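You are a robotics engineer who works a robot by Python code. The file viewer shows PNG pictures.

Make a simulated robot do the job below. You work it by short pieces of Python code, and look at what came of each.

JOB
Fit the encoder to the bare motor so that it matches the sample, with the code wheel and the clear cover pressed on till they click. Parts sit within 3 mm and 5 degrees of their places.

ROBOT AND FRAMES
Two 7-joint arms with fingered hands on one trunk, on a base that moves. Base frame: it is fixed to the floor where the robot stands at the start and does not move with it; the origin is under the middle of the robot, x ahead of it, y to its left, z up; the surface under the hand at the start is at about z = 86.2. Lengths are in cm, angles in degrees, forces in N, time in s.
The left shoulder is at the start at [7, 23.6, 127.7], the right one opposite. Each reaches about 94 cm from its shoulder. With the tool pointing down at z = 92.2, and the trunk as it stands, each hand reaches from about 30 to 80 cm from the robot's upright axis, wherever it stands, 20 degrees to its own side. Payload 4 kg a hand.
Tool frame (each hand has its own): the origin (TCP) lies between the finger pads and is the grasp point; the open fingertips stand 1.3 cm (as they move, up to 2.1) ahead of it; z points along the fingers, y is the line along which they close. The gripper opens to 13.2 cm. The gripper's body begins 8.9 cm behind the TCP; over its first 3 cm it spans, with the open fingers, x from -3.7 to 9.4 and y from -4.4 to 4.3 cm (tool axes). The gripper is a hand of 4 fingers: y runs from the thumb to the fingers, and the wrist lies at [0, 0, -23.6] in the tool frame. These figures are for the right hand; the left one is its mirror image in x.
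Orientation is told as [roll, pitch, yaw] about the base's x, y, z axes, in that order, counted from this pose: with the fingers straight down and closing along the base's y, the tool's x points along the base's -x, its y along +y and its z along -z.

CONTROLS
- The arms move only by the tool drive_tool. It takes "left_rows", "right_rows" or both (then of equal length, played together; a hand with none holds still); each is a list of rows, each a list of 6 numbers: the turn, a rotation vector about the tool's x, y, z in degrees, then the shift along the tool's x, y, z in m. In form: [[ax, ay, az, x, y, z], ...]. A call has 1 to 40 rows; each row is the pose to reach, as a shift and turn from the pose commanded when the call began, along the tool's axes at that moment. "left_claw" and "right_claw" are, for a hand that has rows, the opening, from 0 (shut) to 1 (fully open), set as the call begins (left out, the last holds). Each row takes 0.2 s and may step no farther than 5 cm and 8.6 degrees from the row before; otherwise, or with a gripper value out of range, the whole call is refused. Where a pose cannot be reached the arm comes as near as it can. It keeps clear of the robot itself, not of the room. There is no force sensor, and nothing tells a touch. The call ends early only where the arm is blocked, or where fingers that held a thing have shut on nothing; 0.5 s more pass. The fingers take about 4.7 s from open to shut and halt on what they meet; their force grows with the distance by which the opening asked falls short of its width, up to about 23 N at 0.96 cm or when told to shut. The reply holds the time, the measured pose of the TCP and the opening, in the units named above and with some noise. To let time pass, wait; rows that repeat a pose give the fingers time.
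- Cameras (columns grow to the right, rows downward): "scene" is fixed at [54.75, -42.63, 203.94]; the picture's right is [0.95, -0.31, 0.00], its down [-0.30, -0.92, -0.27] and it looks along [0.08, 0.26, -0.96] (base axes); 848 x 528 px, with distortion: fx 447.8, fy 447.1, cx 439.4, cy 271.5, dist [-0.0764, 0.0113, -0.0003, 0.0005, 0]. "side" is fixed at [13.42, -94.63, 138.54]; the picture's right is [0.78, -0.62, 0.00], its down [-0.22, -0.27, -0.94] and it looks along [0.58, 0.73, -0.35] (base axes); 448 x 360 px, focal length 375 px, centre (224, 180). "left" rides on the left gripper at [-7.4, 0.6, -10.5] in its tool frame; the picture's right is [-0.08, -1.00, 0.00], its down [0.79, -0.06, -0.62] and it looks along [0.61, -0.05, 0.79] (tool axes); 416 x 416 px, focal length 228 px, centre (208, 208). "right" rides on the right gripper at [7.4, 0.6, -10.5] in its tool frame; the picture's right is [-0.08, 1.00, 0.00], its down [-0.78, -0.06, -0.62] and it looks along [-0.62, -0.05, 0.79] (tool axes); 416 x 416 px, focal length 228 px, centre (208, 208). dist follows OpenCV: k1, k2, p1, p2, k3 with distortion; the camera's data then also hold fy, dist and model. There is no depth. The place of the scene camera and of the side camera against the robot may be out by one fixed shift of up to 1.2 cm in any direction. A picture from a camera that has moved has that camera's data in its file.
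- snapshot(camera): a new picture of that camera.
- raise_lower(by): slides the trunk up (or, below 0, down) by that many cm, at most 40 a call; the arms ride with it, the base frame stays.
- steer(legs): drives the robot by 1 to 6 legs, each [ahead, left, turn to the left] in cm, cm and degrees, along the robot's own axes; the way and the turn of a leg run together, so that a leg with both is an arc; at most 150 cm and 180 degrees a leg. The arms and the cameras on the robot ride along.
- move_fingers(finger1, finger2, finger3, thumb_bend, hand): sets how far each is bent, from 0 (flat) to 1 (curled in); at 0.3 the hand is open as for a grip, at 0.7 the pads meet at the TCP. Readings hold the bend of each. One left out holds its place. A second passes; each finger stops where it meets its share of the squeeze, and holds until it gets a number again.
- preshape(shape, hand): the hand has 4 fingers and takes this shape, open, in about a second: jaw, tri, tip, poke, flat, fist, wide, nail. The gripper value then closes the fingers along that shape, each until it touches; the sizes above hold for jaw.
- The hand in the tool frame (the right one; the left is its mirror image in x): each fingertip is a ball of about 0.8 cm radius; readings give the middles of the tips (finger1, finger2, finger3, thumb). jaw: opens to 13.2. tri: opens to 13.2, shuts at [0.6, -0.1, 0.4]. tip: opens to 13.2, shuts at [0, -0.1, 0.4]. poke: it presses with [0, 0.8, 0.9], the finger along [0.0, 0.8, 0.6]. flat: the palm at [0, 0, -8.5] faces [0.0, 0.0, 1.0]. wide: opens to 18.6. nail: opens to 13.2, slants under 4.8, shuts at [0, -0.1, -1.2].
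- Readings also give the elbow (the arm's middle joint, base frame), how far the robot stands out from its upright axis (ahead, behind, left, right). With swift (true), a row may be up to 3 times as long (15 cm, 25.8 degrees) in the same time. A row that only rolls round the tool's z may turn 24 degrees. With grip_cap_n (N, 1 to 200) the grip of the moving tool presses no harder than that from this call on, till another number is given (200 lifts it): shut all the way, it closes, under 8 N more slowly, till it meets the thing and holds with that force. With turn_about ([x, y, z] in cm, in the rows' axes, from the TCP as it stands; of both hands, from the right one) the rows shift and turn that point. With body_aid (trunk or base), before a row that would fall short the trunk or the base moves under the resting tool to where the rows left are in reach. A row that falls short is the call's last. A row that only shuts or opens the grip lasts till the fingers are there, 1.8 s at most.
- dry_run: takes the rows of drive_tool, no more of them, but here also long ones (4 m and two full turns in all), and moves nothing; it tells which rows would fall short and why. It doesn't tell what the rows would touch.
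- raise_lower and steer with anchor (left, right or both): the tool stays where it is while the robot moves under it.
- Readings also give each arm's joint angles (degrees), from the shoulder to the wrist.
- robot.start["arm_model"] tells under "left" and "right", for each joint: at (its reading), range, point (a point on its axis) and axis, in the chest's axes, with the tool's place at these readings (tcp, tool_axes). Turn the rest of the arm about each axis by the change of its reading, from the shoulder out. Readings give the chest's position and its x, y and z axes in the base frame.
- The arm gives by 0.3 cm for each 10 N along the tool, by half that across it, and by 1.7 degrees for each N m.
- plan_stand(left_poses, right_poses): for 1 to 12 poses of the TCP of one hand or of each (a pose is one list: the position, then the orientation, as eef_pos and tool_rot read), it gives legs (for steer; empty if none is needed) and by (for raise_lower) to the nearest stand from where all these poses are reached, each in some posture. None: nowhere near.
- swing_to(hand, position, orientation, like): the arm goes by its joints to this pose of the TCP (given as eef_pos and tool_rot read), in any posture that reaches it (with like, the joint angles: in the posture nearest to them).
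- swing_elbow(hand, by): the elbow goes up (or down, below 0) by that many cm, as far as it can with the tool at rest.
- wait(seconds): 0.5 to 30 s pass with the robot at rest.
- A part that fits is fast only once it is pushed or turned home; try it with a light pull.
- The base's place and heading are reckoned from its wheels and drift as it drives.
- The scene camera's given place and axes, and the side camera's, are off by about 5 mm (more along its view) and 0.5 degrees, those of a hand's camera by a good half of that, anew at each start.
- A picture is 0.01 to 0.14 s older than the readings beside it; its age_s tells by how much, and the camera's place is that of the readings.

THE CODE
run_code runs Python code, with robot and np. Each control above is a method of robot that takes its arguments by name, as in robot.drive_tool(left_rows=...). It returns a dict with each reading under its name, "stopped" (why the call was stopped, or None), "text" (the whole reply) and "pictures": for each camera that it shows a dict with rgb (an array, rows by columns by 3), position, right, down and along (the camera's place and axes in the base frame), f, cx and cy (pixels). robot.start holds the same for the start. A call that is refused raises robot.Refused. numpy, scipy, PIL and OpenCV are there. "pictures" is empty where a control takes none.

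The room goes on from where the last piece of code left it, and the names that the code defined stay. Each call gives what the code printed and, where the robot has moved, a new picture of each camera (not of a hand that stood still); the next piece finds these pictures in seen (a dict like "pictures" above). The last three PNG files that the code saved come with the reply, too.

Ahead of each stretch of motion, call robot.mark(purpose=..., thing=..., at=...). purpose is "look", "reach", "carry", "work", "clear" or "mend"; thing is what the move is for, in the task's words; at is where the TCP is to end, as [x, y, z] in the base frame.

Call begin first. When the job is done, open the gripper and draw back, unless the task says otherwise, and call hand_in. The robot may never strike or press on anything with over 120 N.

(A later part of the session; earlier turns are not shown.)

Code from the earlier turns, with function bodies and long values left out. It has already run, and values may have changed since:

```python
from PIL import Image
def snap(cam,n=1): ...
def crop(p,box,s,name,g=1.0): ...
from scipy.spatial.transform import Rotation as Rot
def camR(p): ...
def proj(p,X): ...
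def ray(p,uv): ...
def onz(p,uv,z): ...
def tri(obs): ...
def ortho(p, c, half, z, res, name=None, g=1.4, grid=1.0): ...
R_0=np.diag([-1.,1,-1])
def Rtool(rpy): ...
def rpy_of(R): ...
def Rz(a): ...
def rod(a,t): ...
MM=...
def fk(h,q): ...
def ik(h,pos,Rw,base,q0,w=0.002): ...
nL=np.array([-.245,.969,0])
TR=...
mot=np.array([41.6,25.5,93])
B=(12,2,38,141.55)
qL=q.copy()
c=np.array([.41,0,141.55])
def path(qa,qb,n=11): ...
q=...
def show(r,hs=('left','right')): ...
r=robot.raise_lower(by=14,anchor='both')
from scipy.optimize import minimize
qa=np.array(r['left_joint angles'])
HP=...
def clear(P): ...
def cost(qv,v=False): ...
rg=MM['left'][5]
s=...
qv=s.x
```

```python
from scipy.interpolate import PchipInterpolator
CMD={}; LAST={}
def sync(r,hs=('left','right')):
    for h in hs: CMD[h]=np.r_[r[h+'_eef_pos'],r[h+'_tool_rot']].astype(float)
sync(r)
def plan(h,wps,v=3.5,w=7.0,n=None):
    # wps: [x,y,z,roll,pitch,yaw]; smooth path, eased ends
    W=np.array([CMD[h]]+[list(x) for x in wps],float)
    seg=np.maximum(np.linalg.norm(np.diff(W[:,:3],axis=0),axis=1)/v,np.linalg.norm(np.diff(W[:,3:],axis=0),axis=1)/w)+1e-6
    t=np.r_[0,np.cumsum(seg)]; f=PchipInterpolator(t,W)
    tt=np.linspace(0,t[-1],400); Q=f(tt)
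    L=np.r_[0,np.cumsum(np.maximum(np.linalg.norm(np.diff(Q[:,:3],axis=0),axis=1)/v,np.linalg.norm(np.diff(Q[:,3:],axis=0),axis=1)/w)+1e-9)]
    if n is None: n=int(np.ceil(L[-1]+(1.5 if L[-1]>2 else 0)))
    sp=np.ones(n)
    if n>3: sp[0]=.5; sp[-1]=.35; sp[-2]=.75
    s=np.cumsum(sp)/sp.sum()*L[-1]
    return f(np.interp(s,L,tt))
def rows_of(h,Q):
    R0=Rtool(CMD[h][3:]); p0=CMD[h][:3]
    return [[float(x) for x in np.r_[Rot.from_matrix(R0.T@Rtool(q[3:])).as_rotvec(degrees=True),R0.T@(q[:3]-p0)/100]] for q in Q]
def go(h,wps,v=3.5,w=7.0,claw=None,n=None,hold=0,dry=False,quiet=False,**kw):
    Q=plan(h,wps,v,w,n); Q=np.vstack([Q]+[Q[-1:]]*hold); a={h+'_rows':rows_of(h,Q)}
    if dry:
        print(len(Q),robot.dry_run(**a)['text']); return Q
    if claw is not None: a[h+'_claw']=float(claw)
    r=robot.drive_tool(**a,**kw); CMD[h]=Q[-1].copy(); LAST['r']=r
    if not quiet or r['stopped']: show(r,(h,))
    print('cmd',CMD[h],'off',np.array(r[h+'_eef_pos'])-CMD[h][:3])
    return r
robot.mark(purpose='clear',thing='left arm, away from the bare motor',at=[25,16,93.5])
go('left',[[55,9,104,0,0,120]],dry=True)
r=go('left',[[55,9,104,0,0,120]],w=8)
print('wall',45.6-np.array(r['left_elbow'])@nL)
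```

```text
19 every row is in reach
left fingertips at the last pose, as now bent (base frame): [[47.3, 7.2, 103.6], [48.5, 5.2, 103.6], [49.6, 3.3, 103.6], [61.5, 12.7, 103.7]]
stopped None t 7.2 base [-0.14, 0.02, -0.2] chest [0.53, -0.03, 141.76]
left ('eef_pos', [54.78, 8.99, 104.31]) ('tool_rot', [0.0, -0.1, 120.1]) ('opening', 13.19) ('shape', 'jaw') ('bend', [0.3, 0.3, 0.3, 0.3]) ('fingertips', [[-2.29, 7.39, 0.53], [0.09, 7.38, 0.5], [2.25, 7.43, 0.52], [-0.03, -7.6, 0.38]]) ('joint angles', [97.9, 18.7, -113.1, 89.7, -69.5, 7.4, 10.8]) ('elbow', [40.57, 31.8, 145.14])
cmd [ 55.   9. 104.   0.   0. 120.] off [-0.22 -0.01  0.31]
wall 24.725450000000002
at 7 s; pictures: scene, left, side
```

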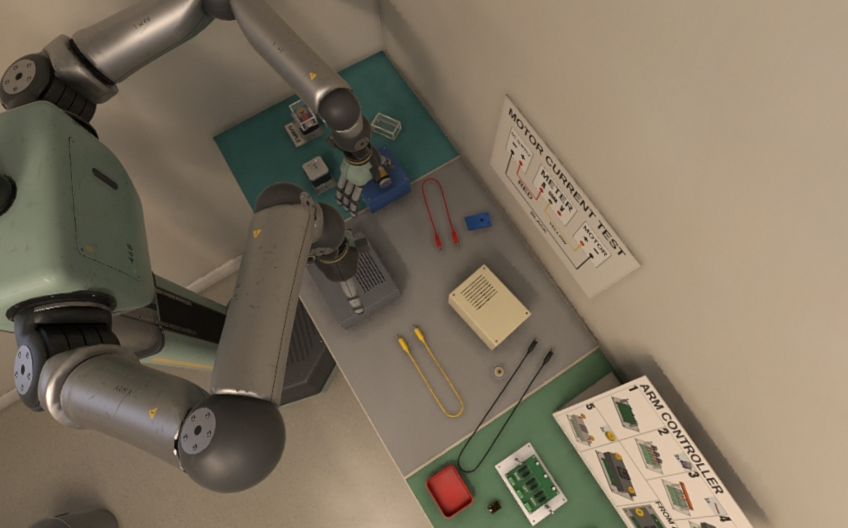

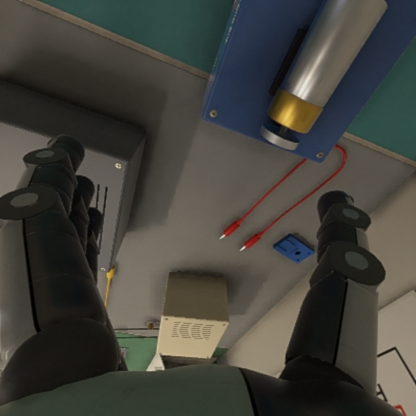

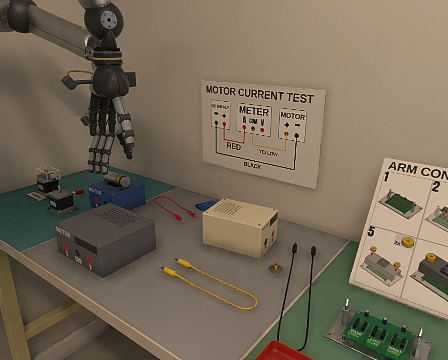

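```python
L1=snap('left',6); S1=snap('scene',8)
print(L1['r'].keys(),L1['position'])
a=crop(L1,(268,225,318,270),12,None,2); b=crop(S1,(362,103,412,148),12,None,1.5)
Image.fromarray(np.hstack([a,b])).save('a.png')
r=robot.swing_elbow(hand='left',by=-29); show(r); print('wall',45.6-np.array(r['left_elbow'])@nL)
```

```text
dict_keys(['stopped', 'text', 'taken', 'pictures']) [ 50.63  15.07 114.72]
stopped None t 8.4 base [-0.14, 0.02, -0.2] chest [0.64, -0.13, 142.07]
left ('eef_pos', [54.76, 9.03, 104.26]) ('tool_rot', [0.0, -0.1, 120.1]) ('opening', 13.19) ('shape', 'jaw') ('bend', [0.3, 0.3, 0.3, 0.3]) ('fingertips', [[-2.29, 7.39, 0.53], [0.09, 7.38, 0.5], [2.25, 7.43, 0.52], [-0.03, -7.6, 0.38]]) ('joint angles', [85.1, 21.2, -93.7, 85.9, -84.1, -4.4, 4.6]) ('elbow', [40.25, 33.3, 139.04])
right ('eef_pos', [46.04, -15.06, 118.17]) ('tool_rot', [-0.1, 0.0, 0.0]) ('opening', 13.21) ('shape', 'jaw') ('bend', [0.3, 0.3, 0.3, 0.3]) ('fingertips', [[2.35, 7.42, 0.5], [-0.04, 7.46, 0.39], [-2.27, 7.45, 0.53], [0.03, -7.45, 0.35]]) ('joint angles', [120.3, 33.8, -113.8, 118.6, -72.7, 18.9, 82.4]) ('elbow', [33.81, -40.53, 156.24])
wall 23.193550000000005
at 8 s; pictures: scene, side, a.png
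```

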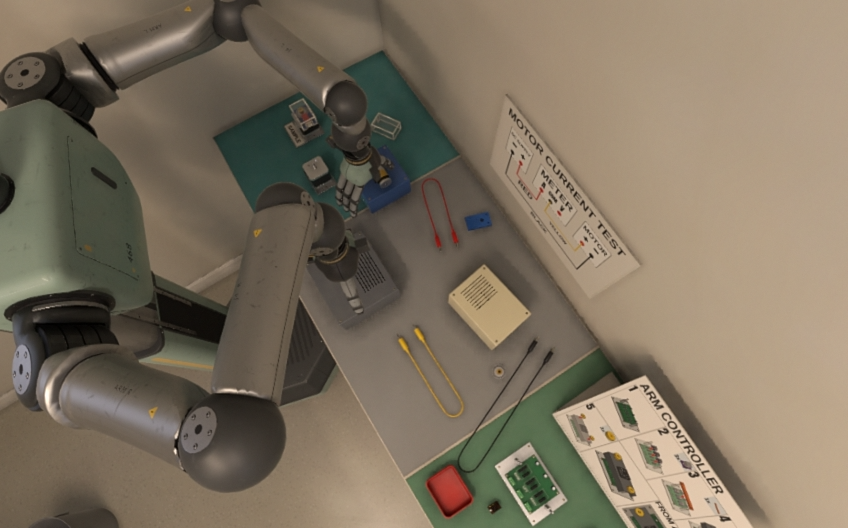

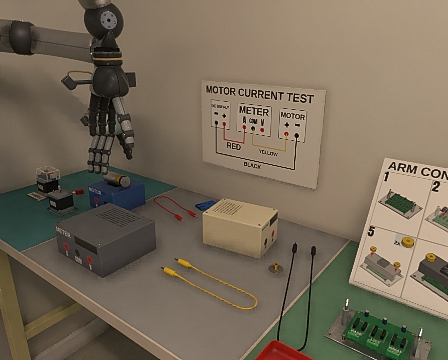

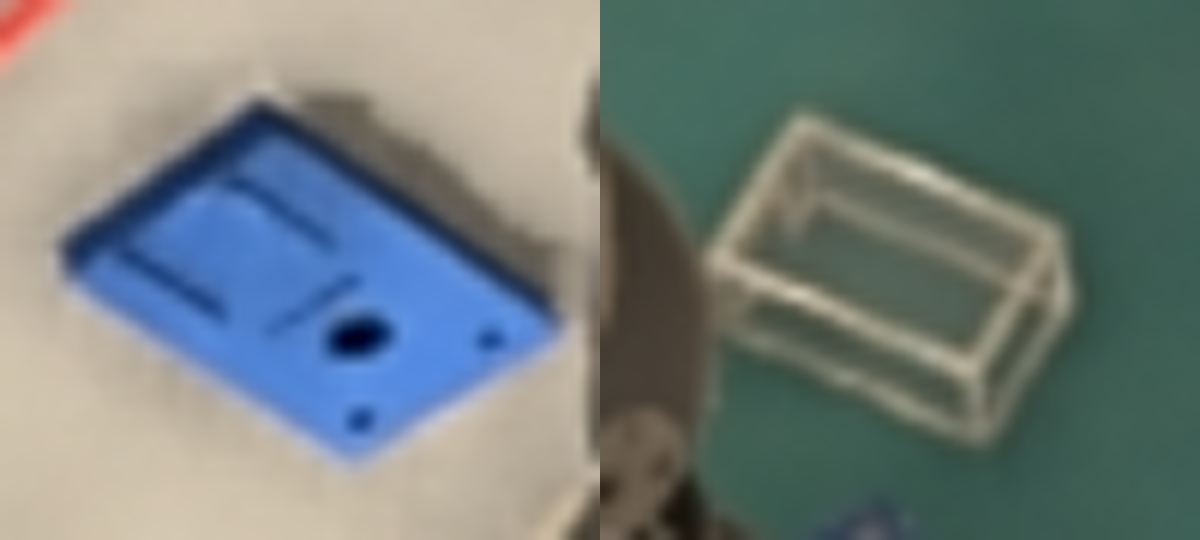

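```python
qa=np.array(r['left_joint angles']); c=np.array(r['chest position'])
path(qa,qL)
def legcost(qs,v=False):
    J=0
    for a,b in zip(qs[:-1],qs[1:]):
        p0=fk('left',a)[0]+c; p1=fk('left',b)[0]+c; u=(p1-p0)/np.linalg.norm(p1-p0); pp=p0
        for s in np.linspace(0,1,9):
            p,R,pts=fk('left',a*(1-s)+b*s); p=p+c; cl=clear(p+HP@R.T)
            dev=np.linalg.norm(np.cross(p-p0,u)); wall=45.6-(pts[3]+c)@nL
            J+=np.linalg.norm(p-pp)+max(dev-16,0)**2+2*np.sum(np.maximum(np.array([7,7,7,5,7])-cl,0)**2)+max(16-wall,0)**2; pp=p
            if v: print(p.round(0),'dev %.1f wall %.1f'%(dev,wall),cl.round(1),'elbow',(pts[3]+c).round(0),R[:,2].round(2))
    return J
def c1(q):
    p,R,pts=fk('left',q); p=p+c
    return legcost([qa,q])+1.5*np.linalg.norm(p-[25,16,100])+.02*q[4]**2+.02*(q[2]+20)**2+.001*(q[6]+125)**2
s=minimize(c1,np.array([20,5,-25,100,-10,-80,-110.]),method='L-BFGS-B',bounds=[(a+8,b-8) for a,b in rg],options=dict(maxiter=80))
qv=s.x; print(qv,s.fun); legcost([qa,qv],True)
```

```text
0.0 [ 55.   9. 105.] dev 0.0 elbow [ 41.  33. 139.] wrist [ 55.   9. 128.] [ 0.01 -0.   -1.  ]
0.1 [ 51.  -1. 101.] dev 10.7 elbow [ 40.  32. 133.] wrist [ 50.   4. 124.] [ 0.05 -0.22 -0.98]
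0.2 [ 48.  -9. 100.] dev 19.5 elbow [ 37.  31. 126.] wrist [ 45.   1. 121.] [ 0.09 -0.43 -0.9 ]
0.3 [ 45. -15. 101.] dev 25.8 elbow [ 34.  31. 121.] wrist [ 41.  -1. 120.] [ 0.16 -0.59 -0.79]
0.4 [ 44. -18. 104.] dev 28.7 elbow [ 29.  30. 116.] wrist [ 38.  -2. 120.] [ 0.26 -0.68 -0.69]
0.5 [ 45. -17. 105.] dev 28.0 elbow [ 23.  29. 112.] wrist [ 36.  -2. 120.] [ 0.39 -0.67 -0.63]
0.6 [ 45. -14. 105.] dev 24.1 elbow [ 17.  29. 109.] wrist [ 34.   0. 120.] [ 0.49 -0.59 -0.64]
0.7 [ 45.  -7. 103.] dev 18.0 elbow [ 10.  28. 108.] wrist [ 32.   4. 120.] [ 0.52 -0.46 -0.72]
0.8 [41.  1. 99.] dev 11.3 elbow [  3.  28. 108.] wrist [ 30.   8. 119.] [ 0.46 -0.3  -0.84]
0.9 [35.  9. 96.] dev 5.2 elbow [ -4.  27. 109.] wrist [ 28.  12. 118.] [ 0.29 -0.16 -0.94]
1.0 [25. 16. 94.] dev 0.0 elbow [-11.  27. 112.] wrist [ 24.  17. 117.] [ 0.05 -0.07 -1.  ]
[  37.224   20.331  -44.275  106.626  -17.355  -96.066 -121.317] 136.4634054541174
[ 55.   9. 105.] dev 0.0 wall 23.5 [ 8.4 15.1  6.  17.1  9.4] elbow [ 41.  33. 139.] [ 0.01 -0.   -1.  ]
[ 58.   3. 104.] dev 6.7 wall 23.4 [ 6.1 18.3  6.2 14.9  7.7] elbow [ 40.  33. 136.] [ 0.18 -0.15 -0.97]
[ 60.  -2. 105.] dev 12.3 wall 23.3 [ 5.5 22.4 10.7 14.3  6.9] elbow [ 39.  33. 133.] [ 0.35 -0.28 -0.9 ]
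[ 63.  -5. 108.] dev 16.0 wall 23.0 [ 7.2 25.3 13.5 15.3  6.7] elbow [ 38.  33. 130.] [ 0.51 -0.34 -0.79]
[ 65.  -6. 111.] dev 17.4 wall 22.7 [11.1 27.2 14.5 17.4  6.8] elbow [ 37.  33. 127.] [ 0.65 -0.34 -0.68]
[ 67.  -4. 114.] dev 16.1 wall 22.2 [14.6 27.6 13.7 19.6  7.1] elbow [ 36.  33. 124.] [ 0.76 -0.25 -0.6 ]
[ 69.   0. 115.] dev 12.4 wall 21.7 [16.5 26.3 11.7 21.2  8.4] elbow [ 34.  33. 122.] [ 0.82 -0.1  -0.57]
[ 68.   6. 115.] dev 6.7 wall 21.0 [16.1 23.5 10.5 21.1 10.1] elbow [ 32.  33. 119.] [ 0.8   0.07 -0.59]
[ 66.  12. 114.] dev 0.0 wall 20.3 [13.7 19.3  8.6 19.9 12.4] elbow [ 29.  33. 117.] [ 0.71  0.24 -0.67]
at 8 s; pictures: none, as the robot has not moved
```

```python
B=(12,2,38,142.)
res=[]
for tcpw,tilt in [([22,29,96],0),([23,30,97],0),([22,31,95],0)]:
    d=mot-np.array(tcpw); yaw=np.degrees(np.arctan2(d[1],d[0]))+180
    Rw=Rz(yaw)@Rot.from_euler('y',tilt,degrees=True).as_matrix()@R_0
    q,e,pts=ik('left',tcpw,Rw,B,np.array([-30,8,-15,138,0,-105,-125.])); print(tcpw,q,e); res.append(q)
qL=np.array([-29,8,-15,139,0,-108,-122.]); p,R,pts=fk('left',qL); print(p+c,R[:,2],np.array([12,2,0])+Rz(38)@(p+c),rpy_of(Rz(38)@R))
for q0 in([30,15,-40,110,-20,-85,-90.],[30,30,-70,130,-60,-40,-60.]):
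    s=minimize(lambda q:legcost([qa,q,qL]),np.array(q0),method='L-BFGS-B',bounds=[(a+8,b-8) for a,b in rg],options=dict(maxiter=80))
    print(s.x,s.fun); legcost([qa,s.x,qL],True); res.append(s.x)
```

```text
[22, 29, 96] [ -29.988   11.248  -20.746  140.783   -3.103 -109.178 -111.725] 0.00044758598744736386
[23, 30, 97] [ -27.345    9.277  -19.627  140.658   -2.778 -112.137 -117.412] 0.0002867765757619451
[22, 31, 95] [ -29.938    9.399  -16.788  138.827   -1.437 -107.788 -123.13 ] 9.881051652369903e-05
[27.034 17.051 95.623] [ 0.018 -0.013 -1.   ] [22.806 32.081 95.623] [ -0.301   1.243 169.04 ]
[  92.742   35.042  -84.252  136.     -76.    -107.     -41.39 ] 213.8381830915825
[ 55.   9. 105.] dev 0.0 wall 23.5 [ 8.4 15.1  6.  17.1  9.4] elbow [ 41.  33. 139.] [ 0.01 -0.   -1.  ]
[ 58.   9. 107.] dev 3.4 wall 22.4 [ 9.  14.1  6.1 17.4 10.3] elbow [ 40.  34. 140.] [ 0.24  0.04 -0.97]
[ 62.   9. 111.] dev 6.5 wall 21.4 [10.9 16.   7.9 19.2 10.8] elbow [ 40.  35. 140.] [ 0.46  0.04 -0.89]
[ 64.   9. 115.] dev 8.7 wall 20.3 [14.8 20.2 11.4 22.7 11.4] elbow [ 40.  36. 141.] [ 0.67  0.03 -0.75]
[ 66.   8. 121.] dev 9.9 wall 19.3 [20.  25.7 16.4 27.2 12.4] elbow [ 39.  37. 142.] [ 0.83 -0.   -0.56]
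[ 66.   8. 128.] dev 9.8 wall 18.3 [26.  30.3 22.  32.8 13.4] elbow [ 39.  38. 142.] [ 0.94 -0.04 -0.34]
[ 64.   7. 135.] dev 8.1 wall 17.2 [31.5 35.2 28.5 39.5 11.1] elbow [ 38.  39. 143.] [ 0.99 -0.07 -0.1 ]
[ 61.   7. 141.] dev 4.8 wall 16.2 [36.9 38.6 34.4 45.6  8.5] elbow [ 38.  40. 143.] [ 0.98 -0.09  0.15]
[ 57.   8. 148.] dev 0.0 wall 15.2 [39.9 39.6 38.2 48.4  8.6] elbow [ 37.  41. 144.] [ 0.92 -0.09  0.39]
[ 57.   8. 148.] dev 0.0 wall 15.2 [39.9 39.6 38.2 48.4  8.6] elbow [ 37.  41. 144.] [ 0.92 -0.09  0.39]
[ 56.   6. 141.] dev 4.3 wall 17.0 [36.3 37.8 34.2 45.1  7. ] elbow [ 38.  39. 136.] [ 0.98 -0.06  0.21]
[ 55.   5. 135.] dev 7.3 wall 18.2 [31.2 33.3 29.4 40.   6.4] elbow [ 36.  37. 128.] [ 1.   -0.02 -0.  ]
[ 53.   4. 128.] dev 9.3 wall 18.9 [25.  28.2 22.6 33.8  6.7] elbow [ 32.  36. 121.] [ 0.97  0.01 -0.24]
[ 51.   5. 122.] dev 10.3 wall 19.2 [18.7 22.4 16.4 27.5  6.3] elbow [ 27.  34. 115.] [ 0.88  0.03 -0.48]
[ 48.   7. 115.] dev 10.3 wall 19.0 [12.8 17.5 11.3 21.5  7.3] elbow [ 19.  32. 111.] [ 0.72  0.03 -0.69]
[ 43.  10. 108.] dev 9.0 wall 18.5 [ 7.7 13.2 12.  16.1 10.8] elbow [ 11.  31. 108.] [ 0.52  0.03 -0.86]
[ 36.  13. 101.] dev 5.7 wall 17.9 [ 3.6  5.5  5.3 11.4 16.8] elbow [  2.  29. 108.] [ 0.27  0.01 -0.96]
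[27. 17. 96.] dev 0.0 wall 17.3 [ 7.1  1.6 11.2  8.  24. ] elbow [ -7.  27. 110.] [ 0.02 -0.01 -1.  ]
[  92.741   35.042  -84.253  136.     -76.    -107.     -41.389] 213.83818326667154
[ 55.   9. 105.] dev 0.0 wall 23.5 [ 8.4 15.1  6.  17.1  9.4] elbow [ 41.  33. 139.] [ 0.01 -0.   -1.  ]
[ 58.   9. 107.] dev 3.4 wall 22.4 [ 9.  14.1  6.1 17.4 10.3] elbow [ 40.  34. 140.] [ 0.24  0.04 -0.97]
[ 62.   9. 111.] dev 6.5 wall 21.4 [10.9 16.   7.9 19.2 10.8] elbow [ 40.  35. 140.] [ 0.46  0.04 -0.89]
[ 64.   9. 115.] dev 8.7 wall 20.3 [14.8 20.2 11.4 22.7 11.4] elbow [ 40.  36. 141.] [ 0.67  0.03 -0.75]
[ 66.   8. 121.] dev 9.9 wall 19.3 [20.  25.7 16.4 27.2 12.4] elbow [ 39.  37. 142.] [ 0.83 -0.   -0.56]
[ 66.   8. 128.] dev 9.8 wall 18.3 [26.  30.3 22.  32.8 13.4] elbow [ 39.  38. 142.] [ 0.94 -0.04 -0.34]
[ 64.   7. 135.] dev 8.1 wall 17.2 [31.5 35.2 28.4 39.5 11.1] elbow [ 38.  39. 143.] [ 0.99 -0.07 -0.1 ]
[ 61.   7. 141.] dev 4.8 wall 16.2 [36.9 38.6 34.4 45.6  8.5] elbow [ 38.  40. 143.] [ 0.98 -0.09  0.15]
[ 57.   8. 148.] dev 0.0 wall 15.2 [39.9 39.6 38.2 48.4  8.6] elbow [ 37.  41. 144.] [ 0.92 -0.09  0.39]
[ 57.   8. 148.] dev 0.0 wall 15.2 [39.9 39.6 38.2 48.4  8.6] elbow [ 37.  41. 144.] [ 0.92 -0.09  0.39]
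[ 56.   6. 141.] dev 4.3 wall 17.0 [36.3 37.8 34.2 45.1  7. ] elbow [ 38.  39. 136.] [ 0.98 -0.06  0.21]
[ 55.   5. 135.] dev 7.3 wall 18.2 [31.2 33.3 29.4 40.   6.4] elbow [ 36.  37. 128.] [ 1.   -0.02 -0.  ]
[ 53.   4. 128.] dev 9.3 wall 18.9 [25.  28.2 22.6 33.8  6.7] elbow [ 32.  36. 121.] [ 0.97  0.01 -0.24]
[ 51.   5. 122.] dev 10.3 wall 19.2 [18.7 22.4 16.4 27.5  6.3] elbow [ 27.  34. 115.] [ 0.88  0.03 -0.48]
[ 48.   7. 115.] dev 10.3 wall 19.0 [12.8 17.5 11.3 21.5  7.3] elbow [ 19.  32. 111.] [ 0.72  0.03 -0.69]
[ 43.  10. 108.] dev 9.0 wall 18.5 [ 7.7 13.2 12.  16.1 10.8] elbow [ 11.  31. 108.] [ 0.52  0.03 -0.86]
[ 36.  13. 101.] dev 5.7 wall 17.9 [ 3.6  5.5  5.3 11.4 16.8] elbow [  2.  29. 108.] [ 0.27  0.01 -0.96]
[27. 17. 96.] dev 0.0 wall 17.3 [ 7.1  1.6 11.2  8.  24. ] elbow [ -7.  27. 110.] [ 0.02 -0.01 -1.  ]
at 8 s; pictures: none, as the robot has not moved
```

```python
qL=np.array([-37,9,-20,141,-2,-105,-112.]); p,R,pts=fk('left',qL); print(p+c,R[:,2],np.array([12,2,0])+Rz(38)@(p+c),rpy_of(Rz(38)@R))
s=minimize(lambda q:legcost([qa,q,qL])+3*max(fk('left',q)[0][2]+c[2]-120,0),np.array([30,20,-45,125,-20,-95,-90.]),method='L-BFGS-B',bounds=[(a+8,b-8) for a,b in rg],options=dict(maxiter=80))
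print(s.x,s.fun); legcost([qa,s.x,qL],True); qv=s.x
```

```text
[20.894 13.557 94.549] [-0.052 -0.064 -0.997] [20.118 25.547 94.549] [  4.684   0.52  172.707]
[  51.73    33.919  -73.069  130.591   15.286 -107.    -161.036] 162.8287340933639
[ 55.   9. 105.] dev 0.0 wall 23.5 [ 8.4 15.1  6.  17.1  9.4] elbow [ 41.  33. 139.] [ 0.01 -0.   -1.  ]
[ 58.   3. 104.] dev 6.5 wall 22.4 [ 5.5 17.1  5.8 14.3  8.9] elbow [ 40.  34. 137.] [ 0.23 -0.16 -0.96]
[ 61.  -2. 106.] dev 12.1 wall 21.4 [ 5.3 20.7  8.6 14.1  8.6] elbow [ 39.  35. 135.] [ 0.44 -0.29 -0.85]
[ 62.  -5. 110.] dev 15.8 wall 20.3 [ 8.7 23.6 11.6 16.4  7.7] elbow [ 38.  36. 133.] [ 0.61 -0.36 -0.7 ]
[ 63.  -5. 114.] dev 17.0 wall 19.1 [12.3 26.  13.8 20.1  6.5] elbow [ 37.  37. 131.] [ 0.76 -0.35 -0.55]
[ 63.  -3. 118.] dev 15.5 wall 17.9 [15.7 27.  15.6 23.2  6.2] elbow [ 36.  38. 129.] [ 0.86 -0.26 -0.44]
[ 62.   0. 120.] dev 11.7 wall 16.7 [17.7 26.7 16.7 25.5  6.8] elbow [ 35.  39. 127.] [ 0.91 -0.12 -0.4 ]
[ 60.   5. 121.] dev 6.3 wall 15.5 [18.  24.2 15.5 26.5  6.7] elbow [ 33.  39. 125.] [ 0.89  0.04 -0.45]
[ 56.  10. 120.] dev 0.0 wall 14.3 [18.6 19.2 15.1 26.4  7.7] elbow [ 32.  40. 124.] [ 0.8   0.17 -0.57]
[ 56.  10. 120.] dev 0.0 wall 14.3 [18.6 19.2 15.1 26.4  7.7] elbow [ 32.  40. 124.] [ 0.8   0.17 -0.57]
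[ 52.   8. 116.] dev 2.7 wall 15.0 [13.9 17.  11.2 22.5  6.3] elbow [ 29.  39. 119.] [ 0.73  0.1  -0.67]
[ 49.   7. 112.] dev 4.5 wall 15.5 [10.5 13.7  9.6 19.3  6.4] elbow [ 24.  37. 115.] [ 0.64  0.04 -0.76]
[ 45.   6. 109.] dev 5.6 wall 15.8 [ 8.  12.2  9.6 16.8  7.4] elbow [ 19.  36. 112.] [ 0.55 -0.   -0.84]
[ 41.   7. 106.] dev 5.9 wall 16.0 [ 6.  12.  10.6 14.5  9.5] elbow [ 14.  34. 110.] [ 0.44 -0.04 -0.9 ]
[ 37.   8. 102.] dev 5.6 wall 16.0 [ 4.1 11.4  6.3 12.1 13. ] elbow [  8.  32. 108.] [ 0.33 -0.06 -0.94]
[32.  9. 99.] dev 4.5 wall 15.9 [ 4.2  6.5  6.  10.1 17.7] elbow [  1.  31. 109.] [ 0.21 -0.08 -0.97]
[27. 11. 97.] dev 2.7 wall 15.9 [ 5.8  5.2 10.8  8.7 21.4] elbow [ -5.  29. 110.] [ 0.08 -0.08 -0.99]
[21. 14. 95.] dev 0.0 wall 15.9 [10.   8.7 17.5  6.3 24.7] elbow [-11.  28. 113.] [-0.05 -0.06 -1.  ]
at 8 s; pictures: none, as the robot has not moved
```

```python
def swingq(h,q):
    CA=np.array(r['chest axes']).T; p,R,_=fk(h,q)
    return robot.swing_to(hand=h,position=[float(x) for x in CA@p+r['chest position']],orientation=[float(x) for x in rpy_of(CA@R)],like=[float(x) for x in q])
robot.mark(purpose='clear',thing='left arm, away from the bare motor',at=[21,13.6,94.5])
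r=swingq('left',qv); show(r,('left',))
if np.abs(np.array(r['left_joint angles'])-qv).max()<12 and not r['stopped']:
    r=swingq('left',qL); show(r)
```

```text
stopped None t 12.6 base [-0.14, 0.02, -0.2] chest [0.6, 0.03, 141.76]
left ('eef_pos', [55.5, 10.07, 119.81]) ('tool_rot', [-43.3, -37.5, 68.7]) ('opening', 13.2) ('shape', 'jaw') ('bend', [0.3, 0.3, 0.3, 0.3]) ('fingertips', [[-2.29, 7.39, 0.53], [0.09, 7.38, 0.5], [2.25, 7.43, 0.52], [-0.03, -7.6, 0.38]]) ('joint angles', [51.7, 33.6, -72.4, 131.2, 15.1, -107.9, -161.4]) ('elbow', [31.75, 40.32, 123.44])
stopped None t 16.5 base [-0.14, 0.02, -0.2] chest [0.3, 0.0, 141.59]
left ('eef_pos', [20.64, 13.67, 94.26]) ('tool_rot', [4.9, 0.3, 134.9]) ('opening', 13.2) ('shape', 'jaw') ('bend', [0.3, 0.3, 0.3, 0.3]) ('fingertips', [[-2.29, 7.39, 0.53], [0.09, 7.38, 0.5], [2.25, 7.43, 0.52], [-0.03, -7.6, 0.38]]) ('joint angles', [-37.2, 9.0, -19.9, 141.5, -1.8, -105.2, -112.2]) ('elbow', [-11.48, 28.12, 112.6])
right ('eef_pos', [46.07, -15.07, 118.2]) ('tool_rot', [-0.1, 0.0, 0.0]) ('opening', 13.21) ('shape', 'jaw') ('bend', [0.3, 0.3, 0.3, 0.3]) ('fingertips', [[2.35, 7.42, 0.5], [-0.04, 7.46, 0.39], [-2.27, 7.45, 0.53], [0.03, -7.45, 0.35]]) ('joint angles', [120.5, 33.6, -113.8, 117.9, -72.9, 19.4, 81.9]) ('elbow', [33.95, -40.22, 156.33])
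at 17 s; pictures: scene, left, side
```

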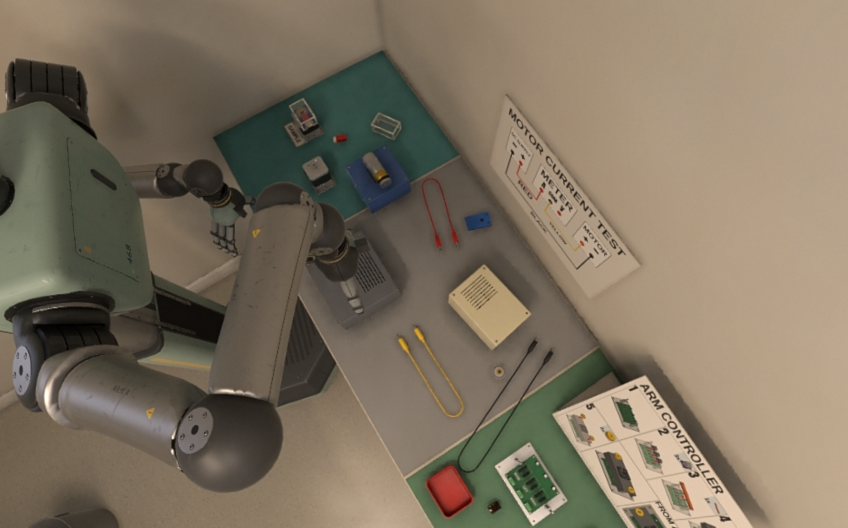

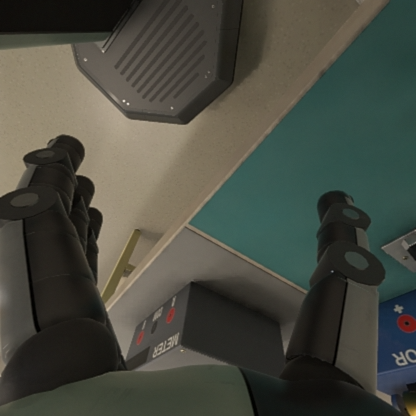

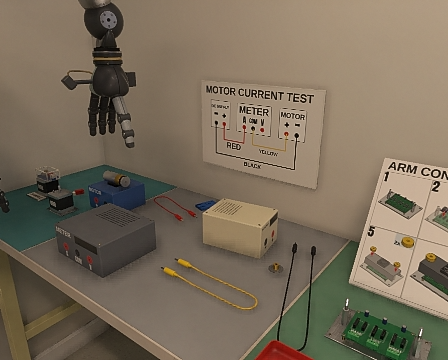

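```python
S2=snap('scene',8)
robot.mark(purpose='reach',thing='encoder base plate',at=[57.6,18.5,118.2])
r=robot.steer(legs=[[12.3,-2.0,38.2]]); show(r); sync(r)
R1=snap('right',8); L2=snap('left',8)
crop(R1,(0,0,416,416),2.8,'a.png',1.5); crop(L2,(0,0,416,416),2.8,'b.png',1.5)
```

```text
stopped None t 19.2 base [12.15, 2.18, 39.6] chest [12.28, 2.26, 141.63]
left ('eef_pos', [19.31, 25.91, 94.1]) ('tool_rot', [4.9, 0.4, 174.5]) ('opening', 13.2) ('shape', 'jaw') ('bend', [0.3, 0.3, 0.3, 0.3]) ('fingertips', [[-2.29, 7.39, 0.53], [0.09, 7.38, 0.5], [2.25, 7.43, 0.52], [-0.03, -7.6, 0.38]]) ('joint angles', [-37.1, 9.0, -19.9, 141.5, -1.8, -105.3, -112.2]) ('elbow', [-14.36, 16.25, 112.46])
right ('eef_pos', [57.25, 20.06, 118.12]) ('tool_rot', [0.0, 0.3, 39.7]) ('opening', 13.21) ('shape', 'jaw') ('bend', [0.3, 0.3, 0.3, 0.3]) ('fingertips', [[2.35, 7.42, 0.5], [-0.04, 7.46, 0.39], [-2.27, 7.45, 0.53], [0.03, -7.45, 0.35]]) ('joint angles', [120.5, 33.6, -113.8, 117.8, -72.9, 19.4, 81.9]) ('elbow', [64.19, -7.14, 156.25])
at 19 s; pictures: scene, right, left, side, a.png, b.png
```

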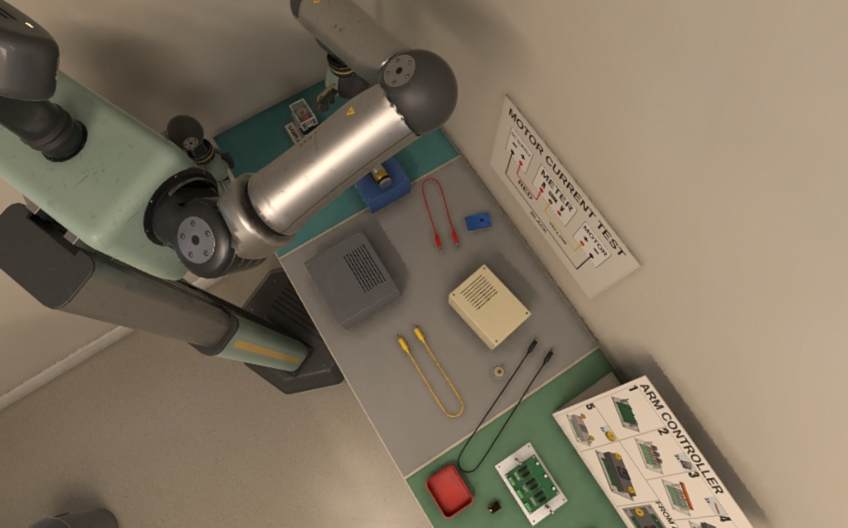

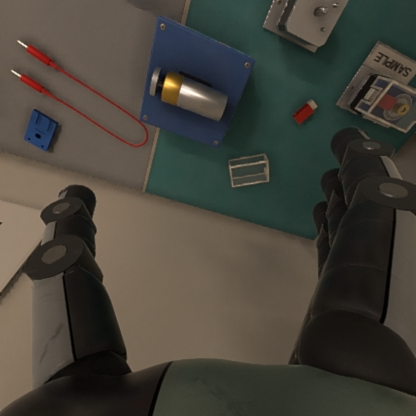

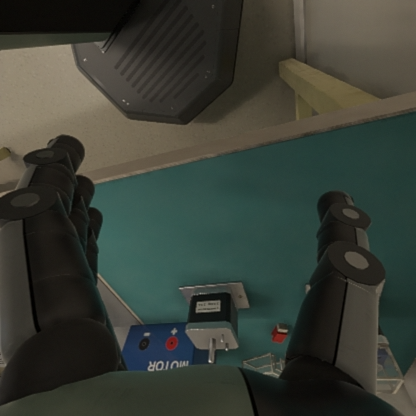

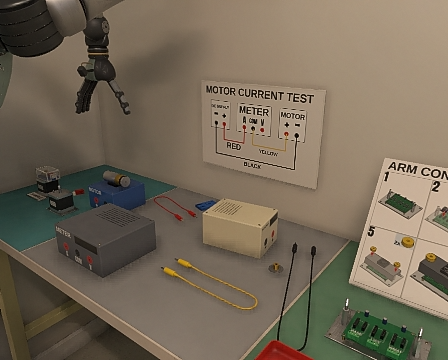

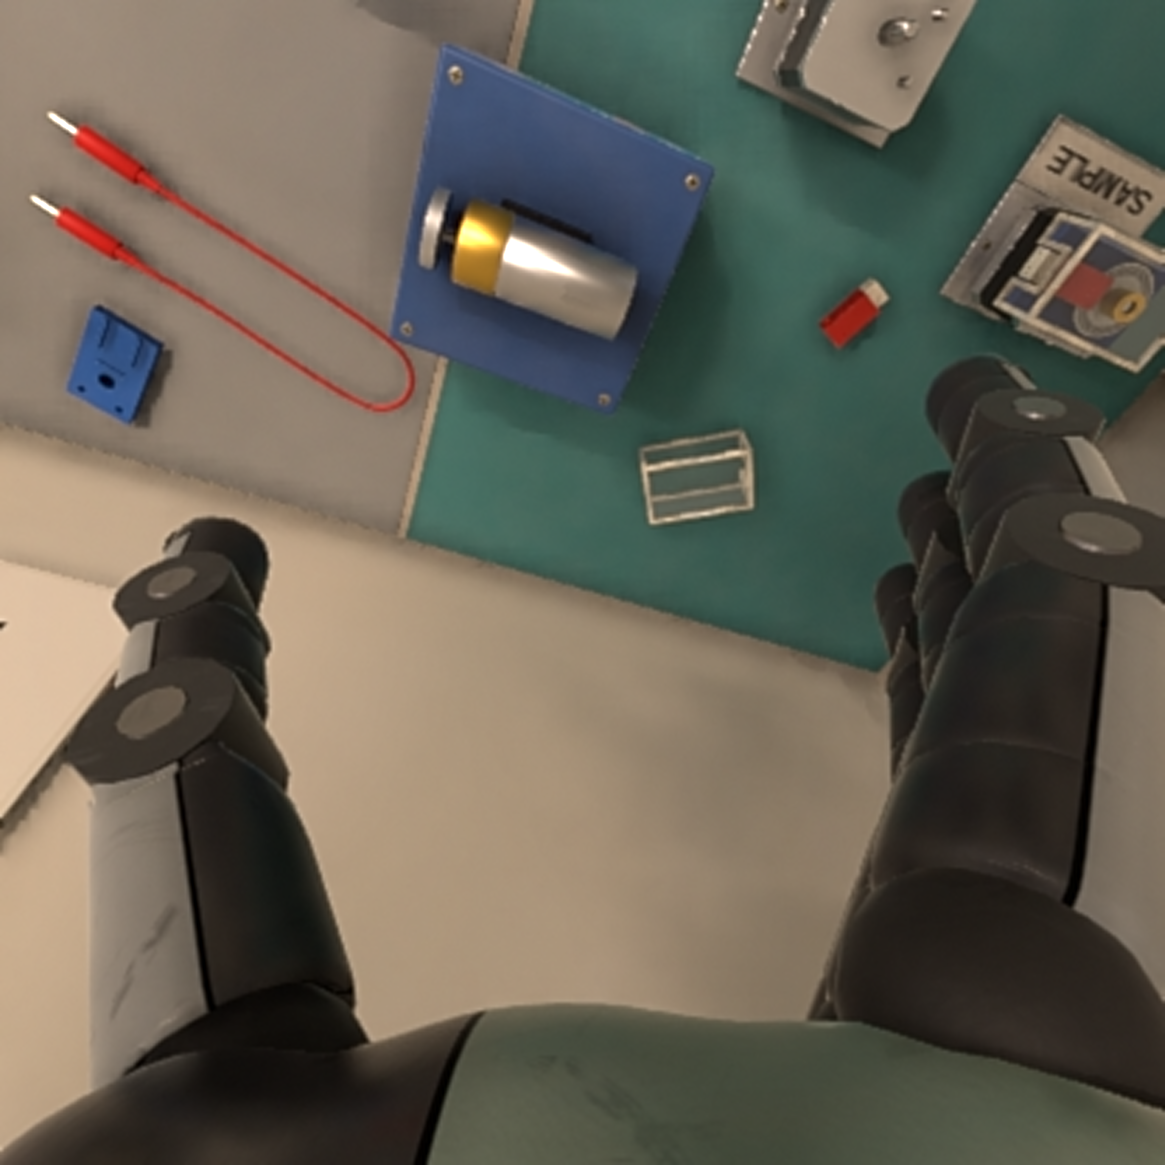

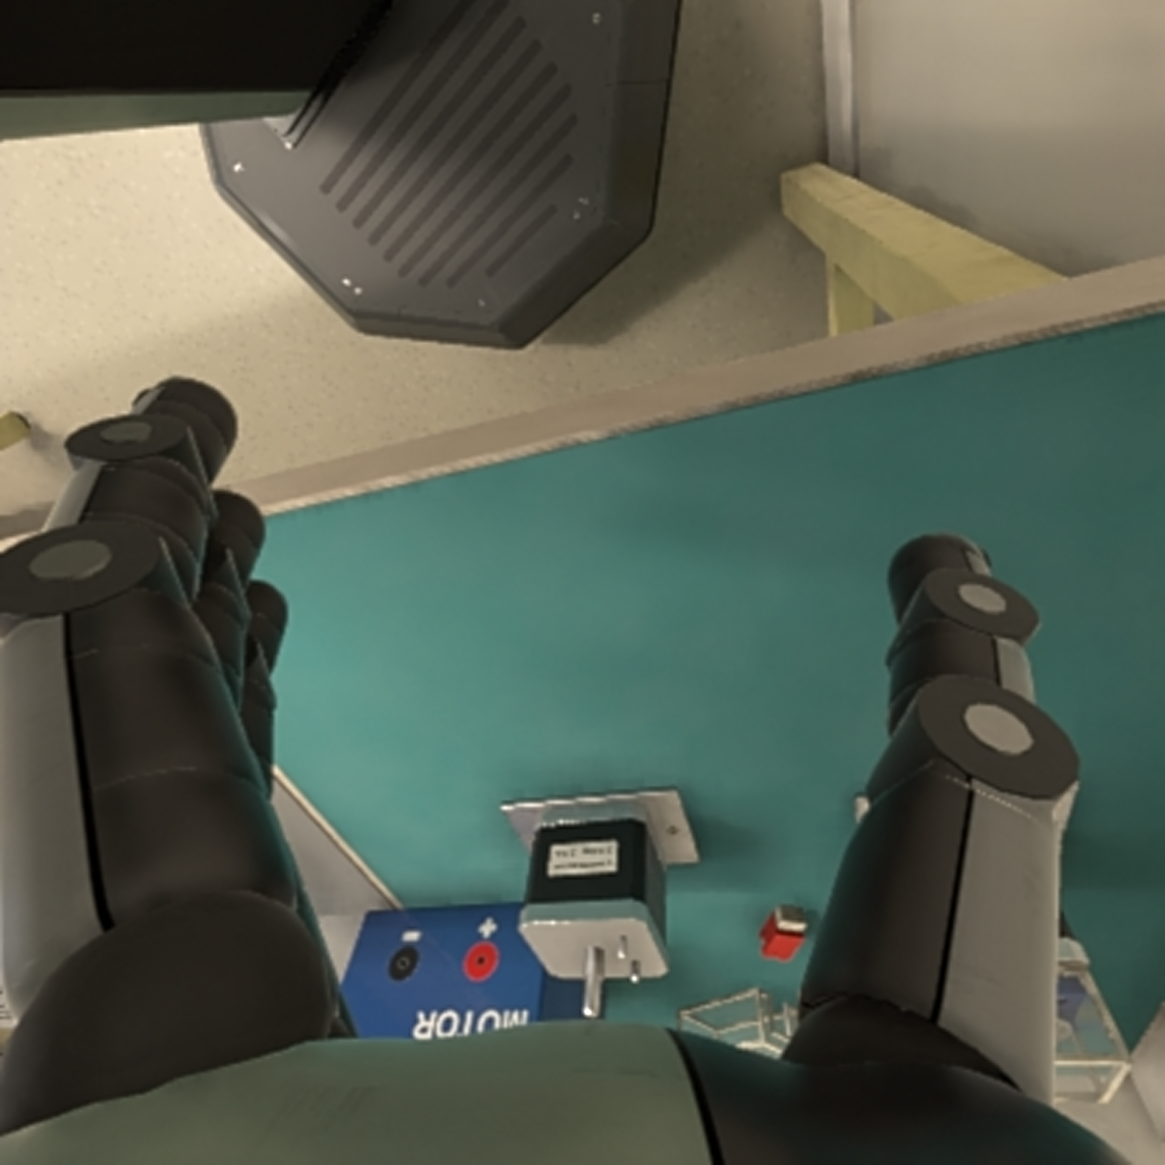

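```python
crop(R1,(325,35,416,140),11,'a.png',1.6)
a=crop(R1,(255,0,355,60),11,None,1.5); b=crop(L2,(165,310,265,370),11,None,1.3)
Image.fromarray(np.vstack([a,b[::-1,::-1]])).save('b.png')
a=crop(R1,(15,103,65,158),11,None,2); b=crop(R1,(283,85,333,140),11,None,1.8); d=crop(R1,(205,145,305,195),11,None,1.8)
Image.fromarray(np.vstack([np.hstack([a,b]),d])).save('c.png')
B=(11.9,2,39.6,141.6)
for tcpw,tilt,yaw in [([21,24,92],18,184),([21,25,92.5],17,182),([22,25,92.5],17,182)]:
    Rw=Rz(yaw)@Rot.from_euler('y',tilt,degrees=True).as_matrix()@R_0
    q,e,pts=ik('left',tcpw,Rw,B,np.array([-48,9,-20,141,0,-80,-112.])); print(tcpw,q,e,rpy_of(Rw),pts[3],45.6-pts[3]@nL)
print('shaft top',tri([(R1,(905/2.8,28/2.8)),(L2,(591/2.8,1013/2.8))]))
print('sensor',tri([(R1,(853/2.8,317/2.8)),(L2,(782/2.8,945/2.8))]))
print('plate',[onz(R1,np.array(u)/2.8,86.8) for u in [(95,310),(160,348),(130,423),(66,390)]])
```

```text
[21, 24, 92] [ -40.206   17.639  -43.056  140.168   62.738  -70.418 -148.574] 0.01954428329846791 [   0.   18. -176.] [-18.447  18.514 114.318] 23.14044155101494
[21, 25, 92.5] [-39.359  32.306 -33.255 141.81    8.731 -75.745 -91.35 ] 0.007040567501256617 [   0.   17. -178.] [-21.745  26.982 116.509] 14.126915232749894
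[22, 25, 92.5] [-37.503  30.892 -33.061 141.073   5.525 -77.185 -89.057] 0.005729001364700994 [   0.   17. -178.] [-20.823  26.777 115.64 ] 14.551198919875592
shaft top (array([42.1  , 25.714, 94.808]), [array([1.778, 2.408]), array([-2.646, -1.146])])
sensor (array([50.644, 36.132, 87.804]), [array([0.889, 0.753]), array([-1.246, -0.671])])
plate [array([77.726, -2.713, 86.8  ]), array([77.847,  1.183, 86.8  ]), array([84.486,  0.732, 86.8  ]), array([84.449, -3.322, 86.8  ])]
at 19 s; pictures: a.png, b.png, c.png
```

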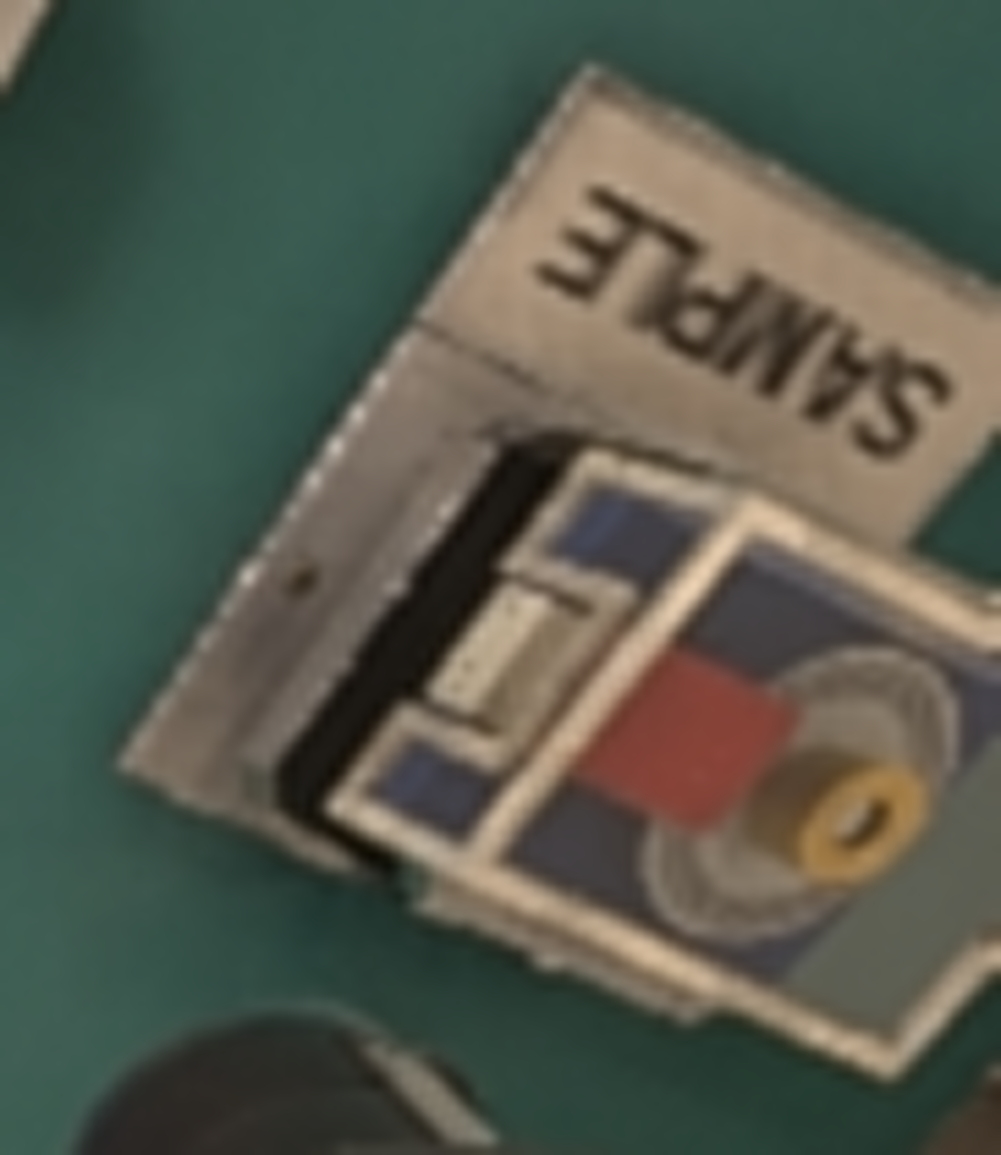

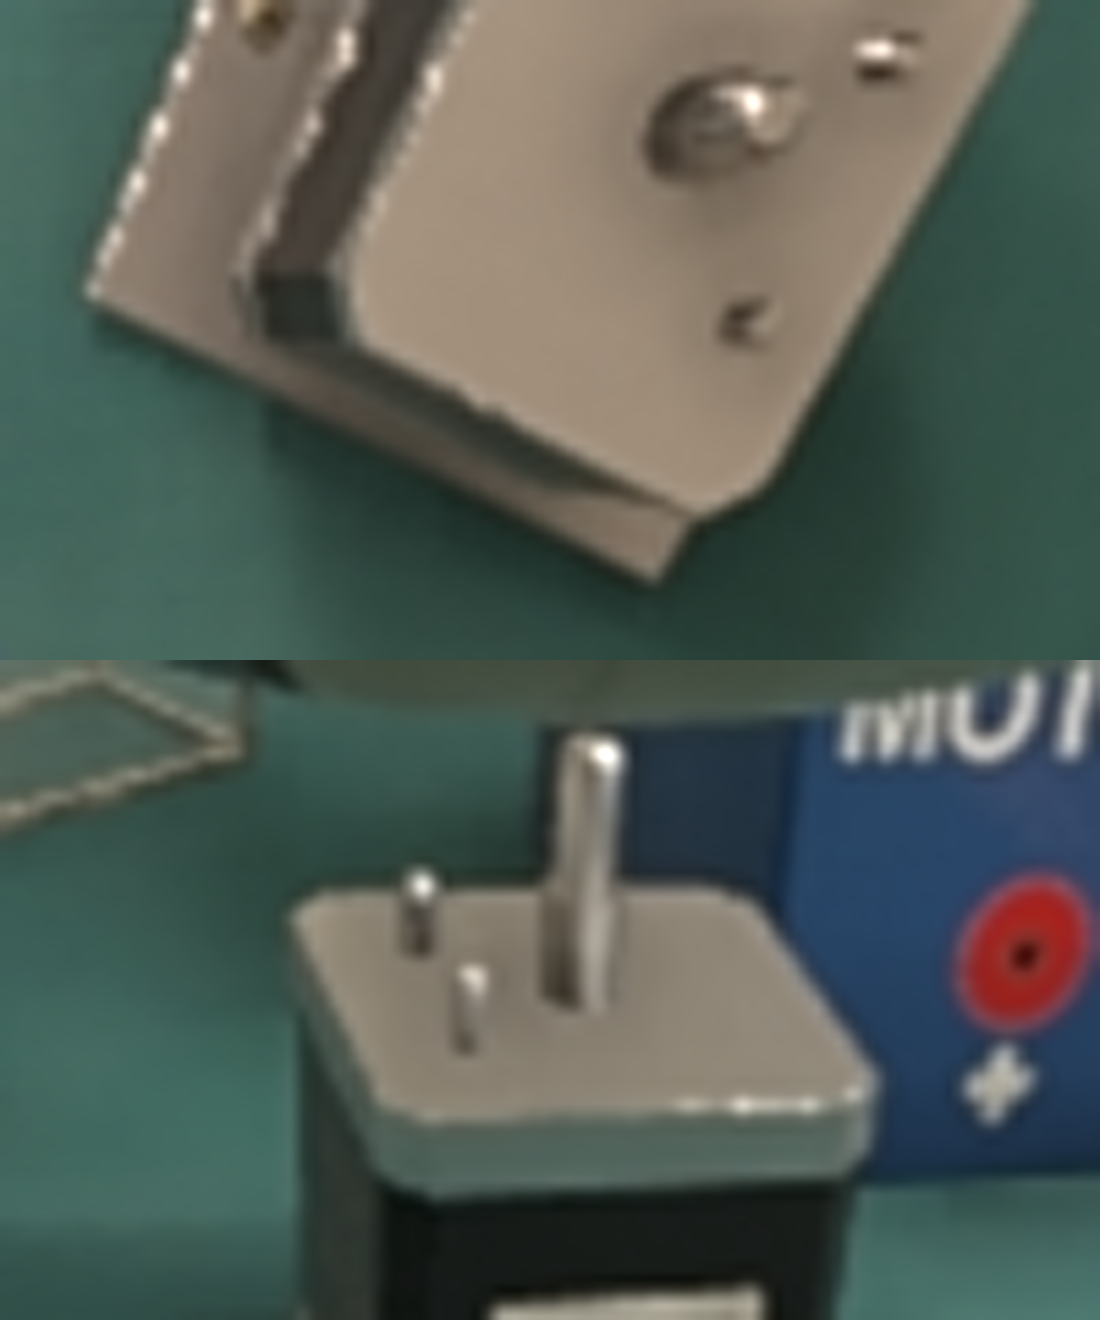

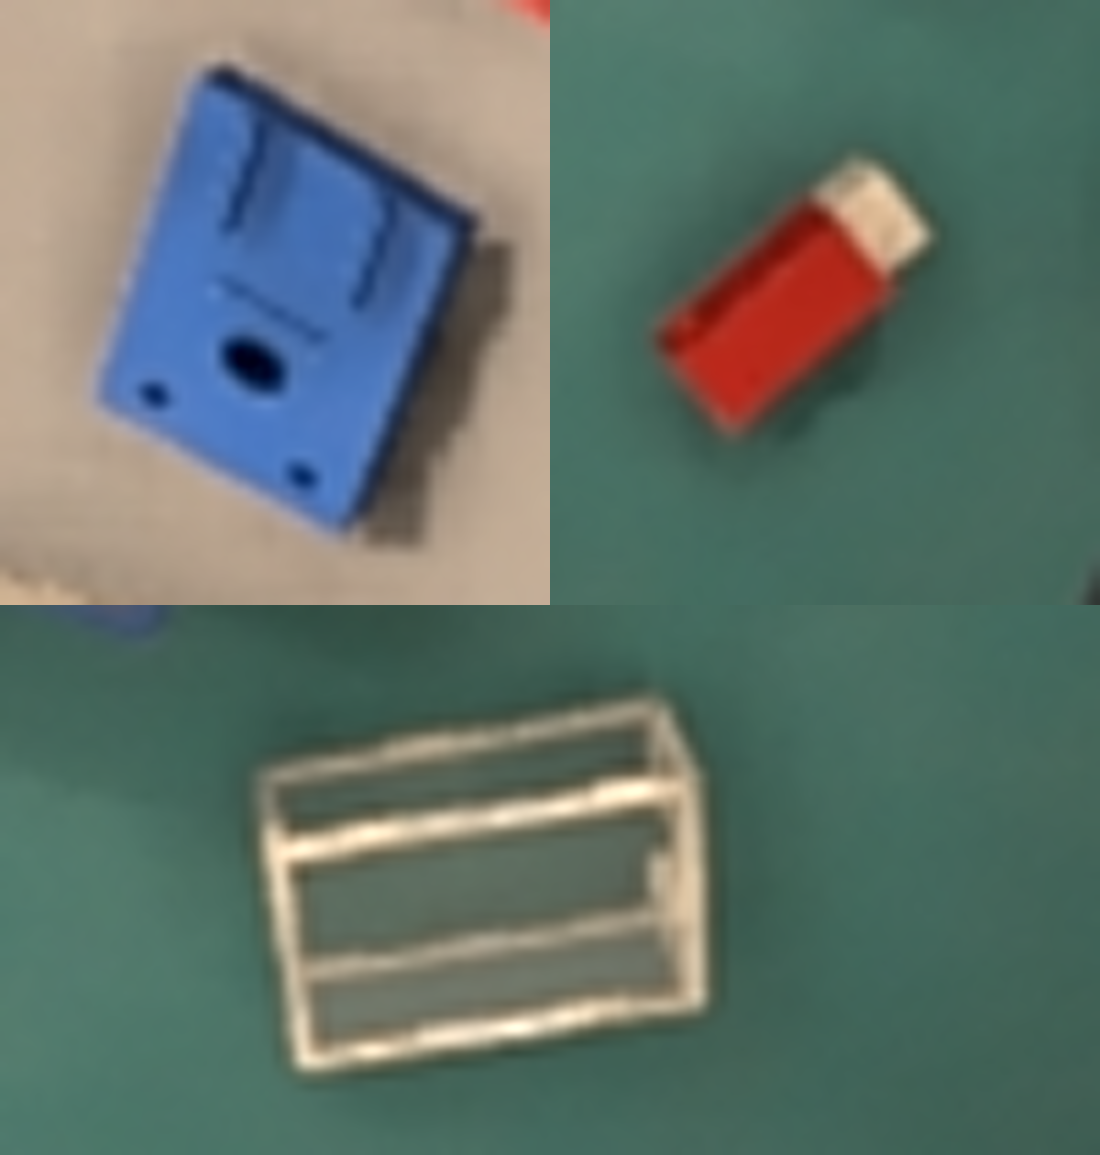

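```python
CA=np.array(r['chest axes']).T; cp=np.array(r['chest position'])
pl,Rl=np.array(r['left_eef_pos']),Rtool(r['left_tool_rot'])
cl=Rl.T@(L2['position']-pl); Cl=camR(L2)@Rl
for q in ([-37.1,9,-19.9,141.5,-1.8,-105.3,-112.2],[-46,12,-20,141,-2,-80,-108],[-46,12,-24,141,-2,-80,-102],[-45,12,-24,141,-2,-83,-102],[-44,14,-26,141,0,-82,-98]):
    p,R,pts=fk('left',np.array(q,float)); p=CA@p+cp; R=CA@R; C=Cl@R.T
    cam=dict(position=p+R@cl,right=C[0],down=C[1],along=C[2],f=227.8,cx=208,cy=208)
    print(q,p,cam['position'],proj(cam,[[42,25.7,92.4],[42,25.7,94.8],[42,25.7,100],[43.3,20.5,93]]).round().tolist(),(p+HP@R.T)[:,2].min())
```

```text
[-37.1, 9, -19.9, 141.5, -1.8, -105.3, -112.2] [18.965 25.725 94.338] [ 11.501  26.84  104.904] [[212.0, 337.0], [210.0, 359.0], [206.0, 418.0], [171.0, 343.0]] 92.30627102566218
[-46, 12, -20, 141, -2, -80, -108] [21.755 24.532 92.527] [ 11.728  24.622 100.777] [[210.0, 296.0], [209.0, 316.0], [207.0, 368.0], [170.0, 301.0]] 90.11778689986495
[-46, 12, -24, 141, -2, -80, -102] [22.663 21.283 93.009] [ 12.518  21.46  101.112] [[228.0, 292.0], [227.0, 312.0], [223.0, 363.0], [187.0, 293.0]] 89.92508431596538
[-45, 12, -24, 141, -2, -83, -102] [22.153 21.523 92.952] [ 12.318  21.78  101.425] [[227.0, 299.0], [225.0, 319.0], [222.0, 372.0], [185.0, 301.0]] 89.9840966136499
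[-44, 14, -26, 141, 0, -82, -98] [22.636 21.347 93.102] [ 12.692  21.157 101.449] [[220.0, 294.0], [218.0, 315.0], [213.0, 367.0], [179.0, 295.0]] 89.99522783525413
at 19 s; pictures: none, as the robot has not moved
```

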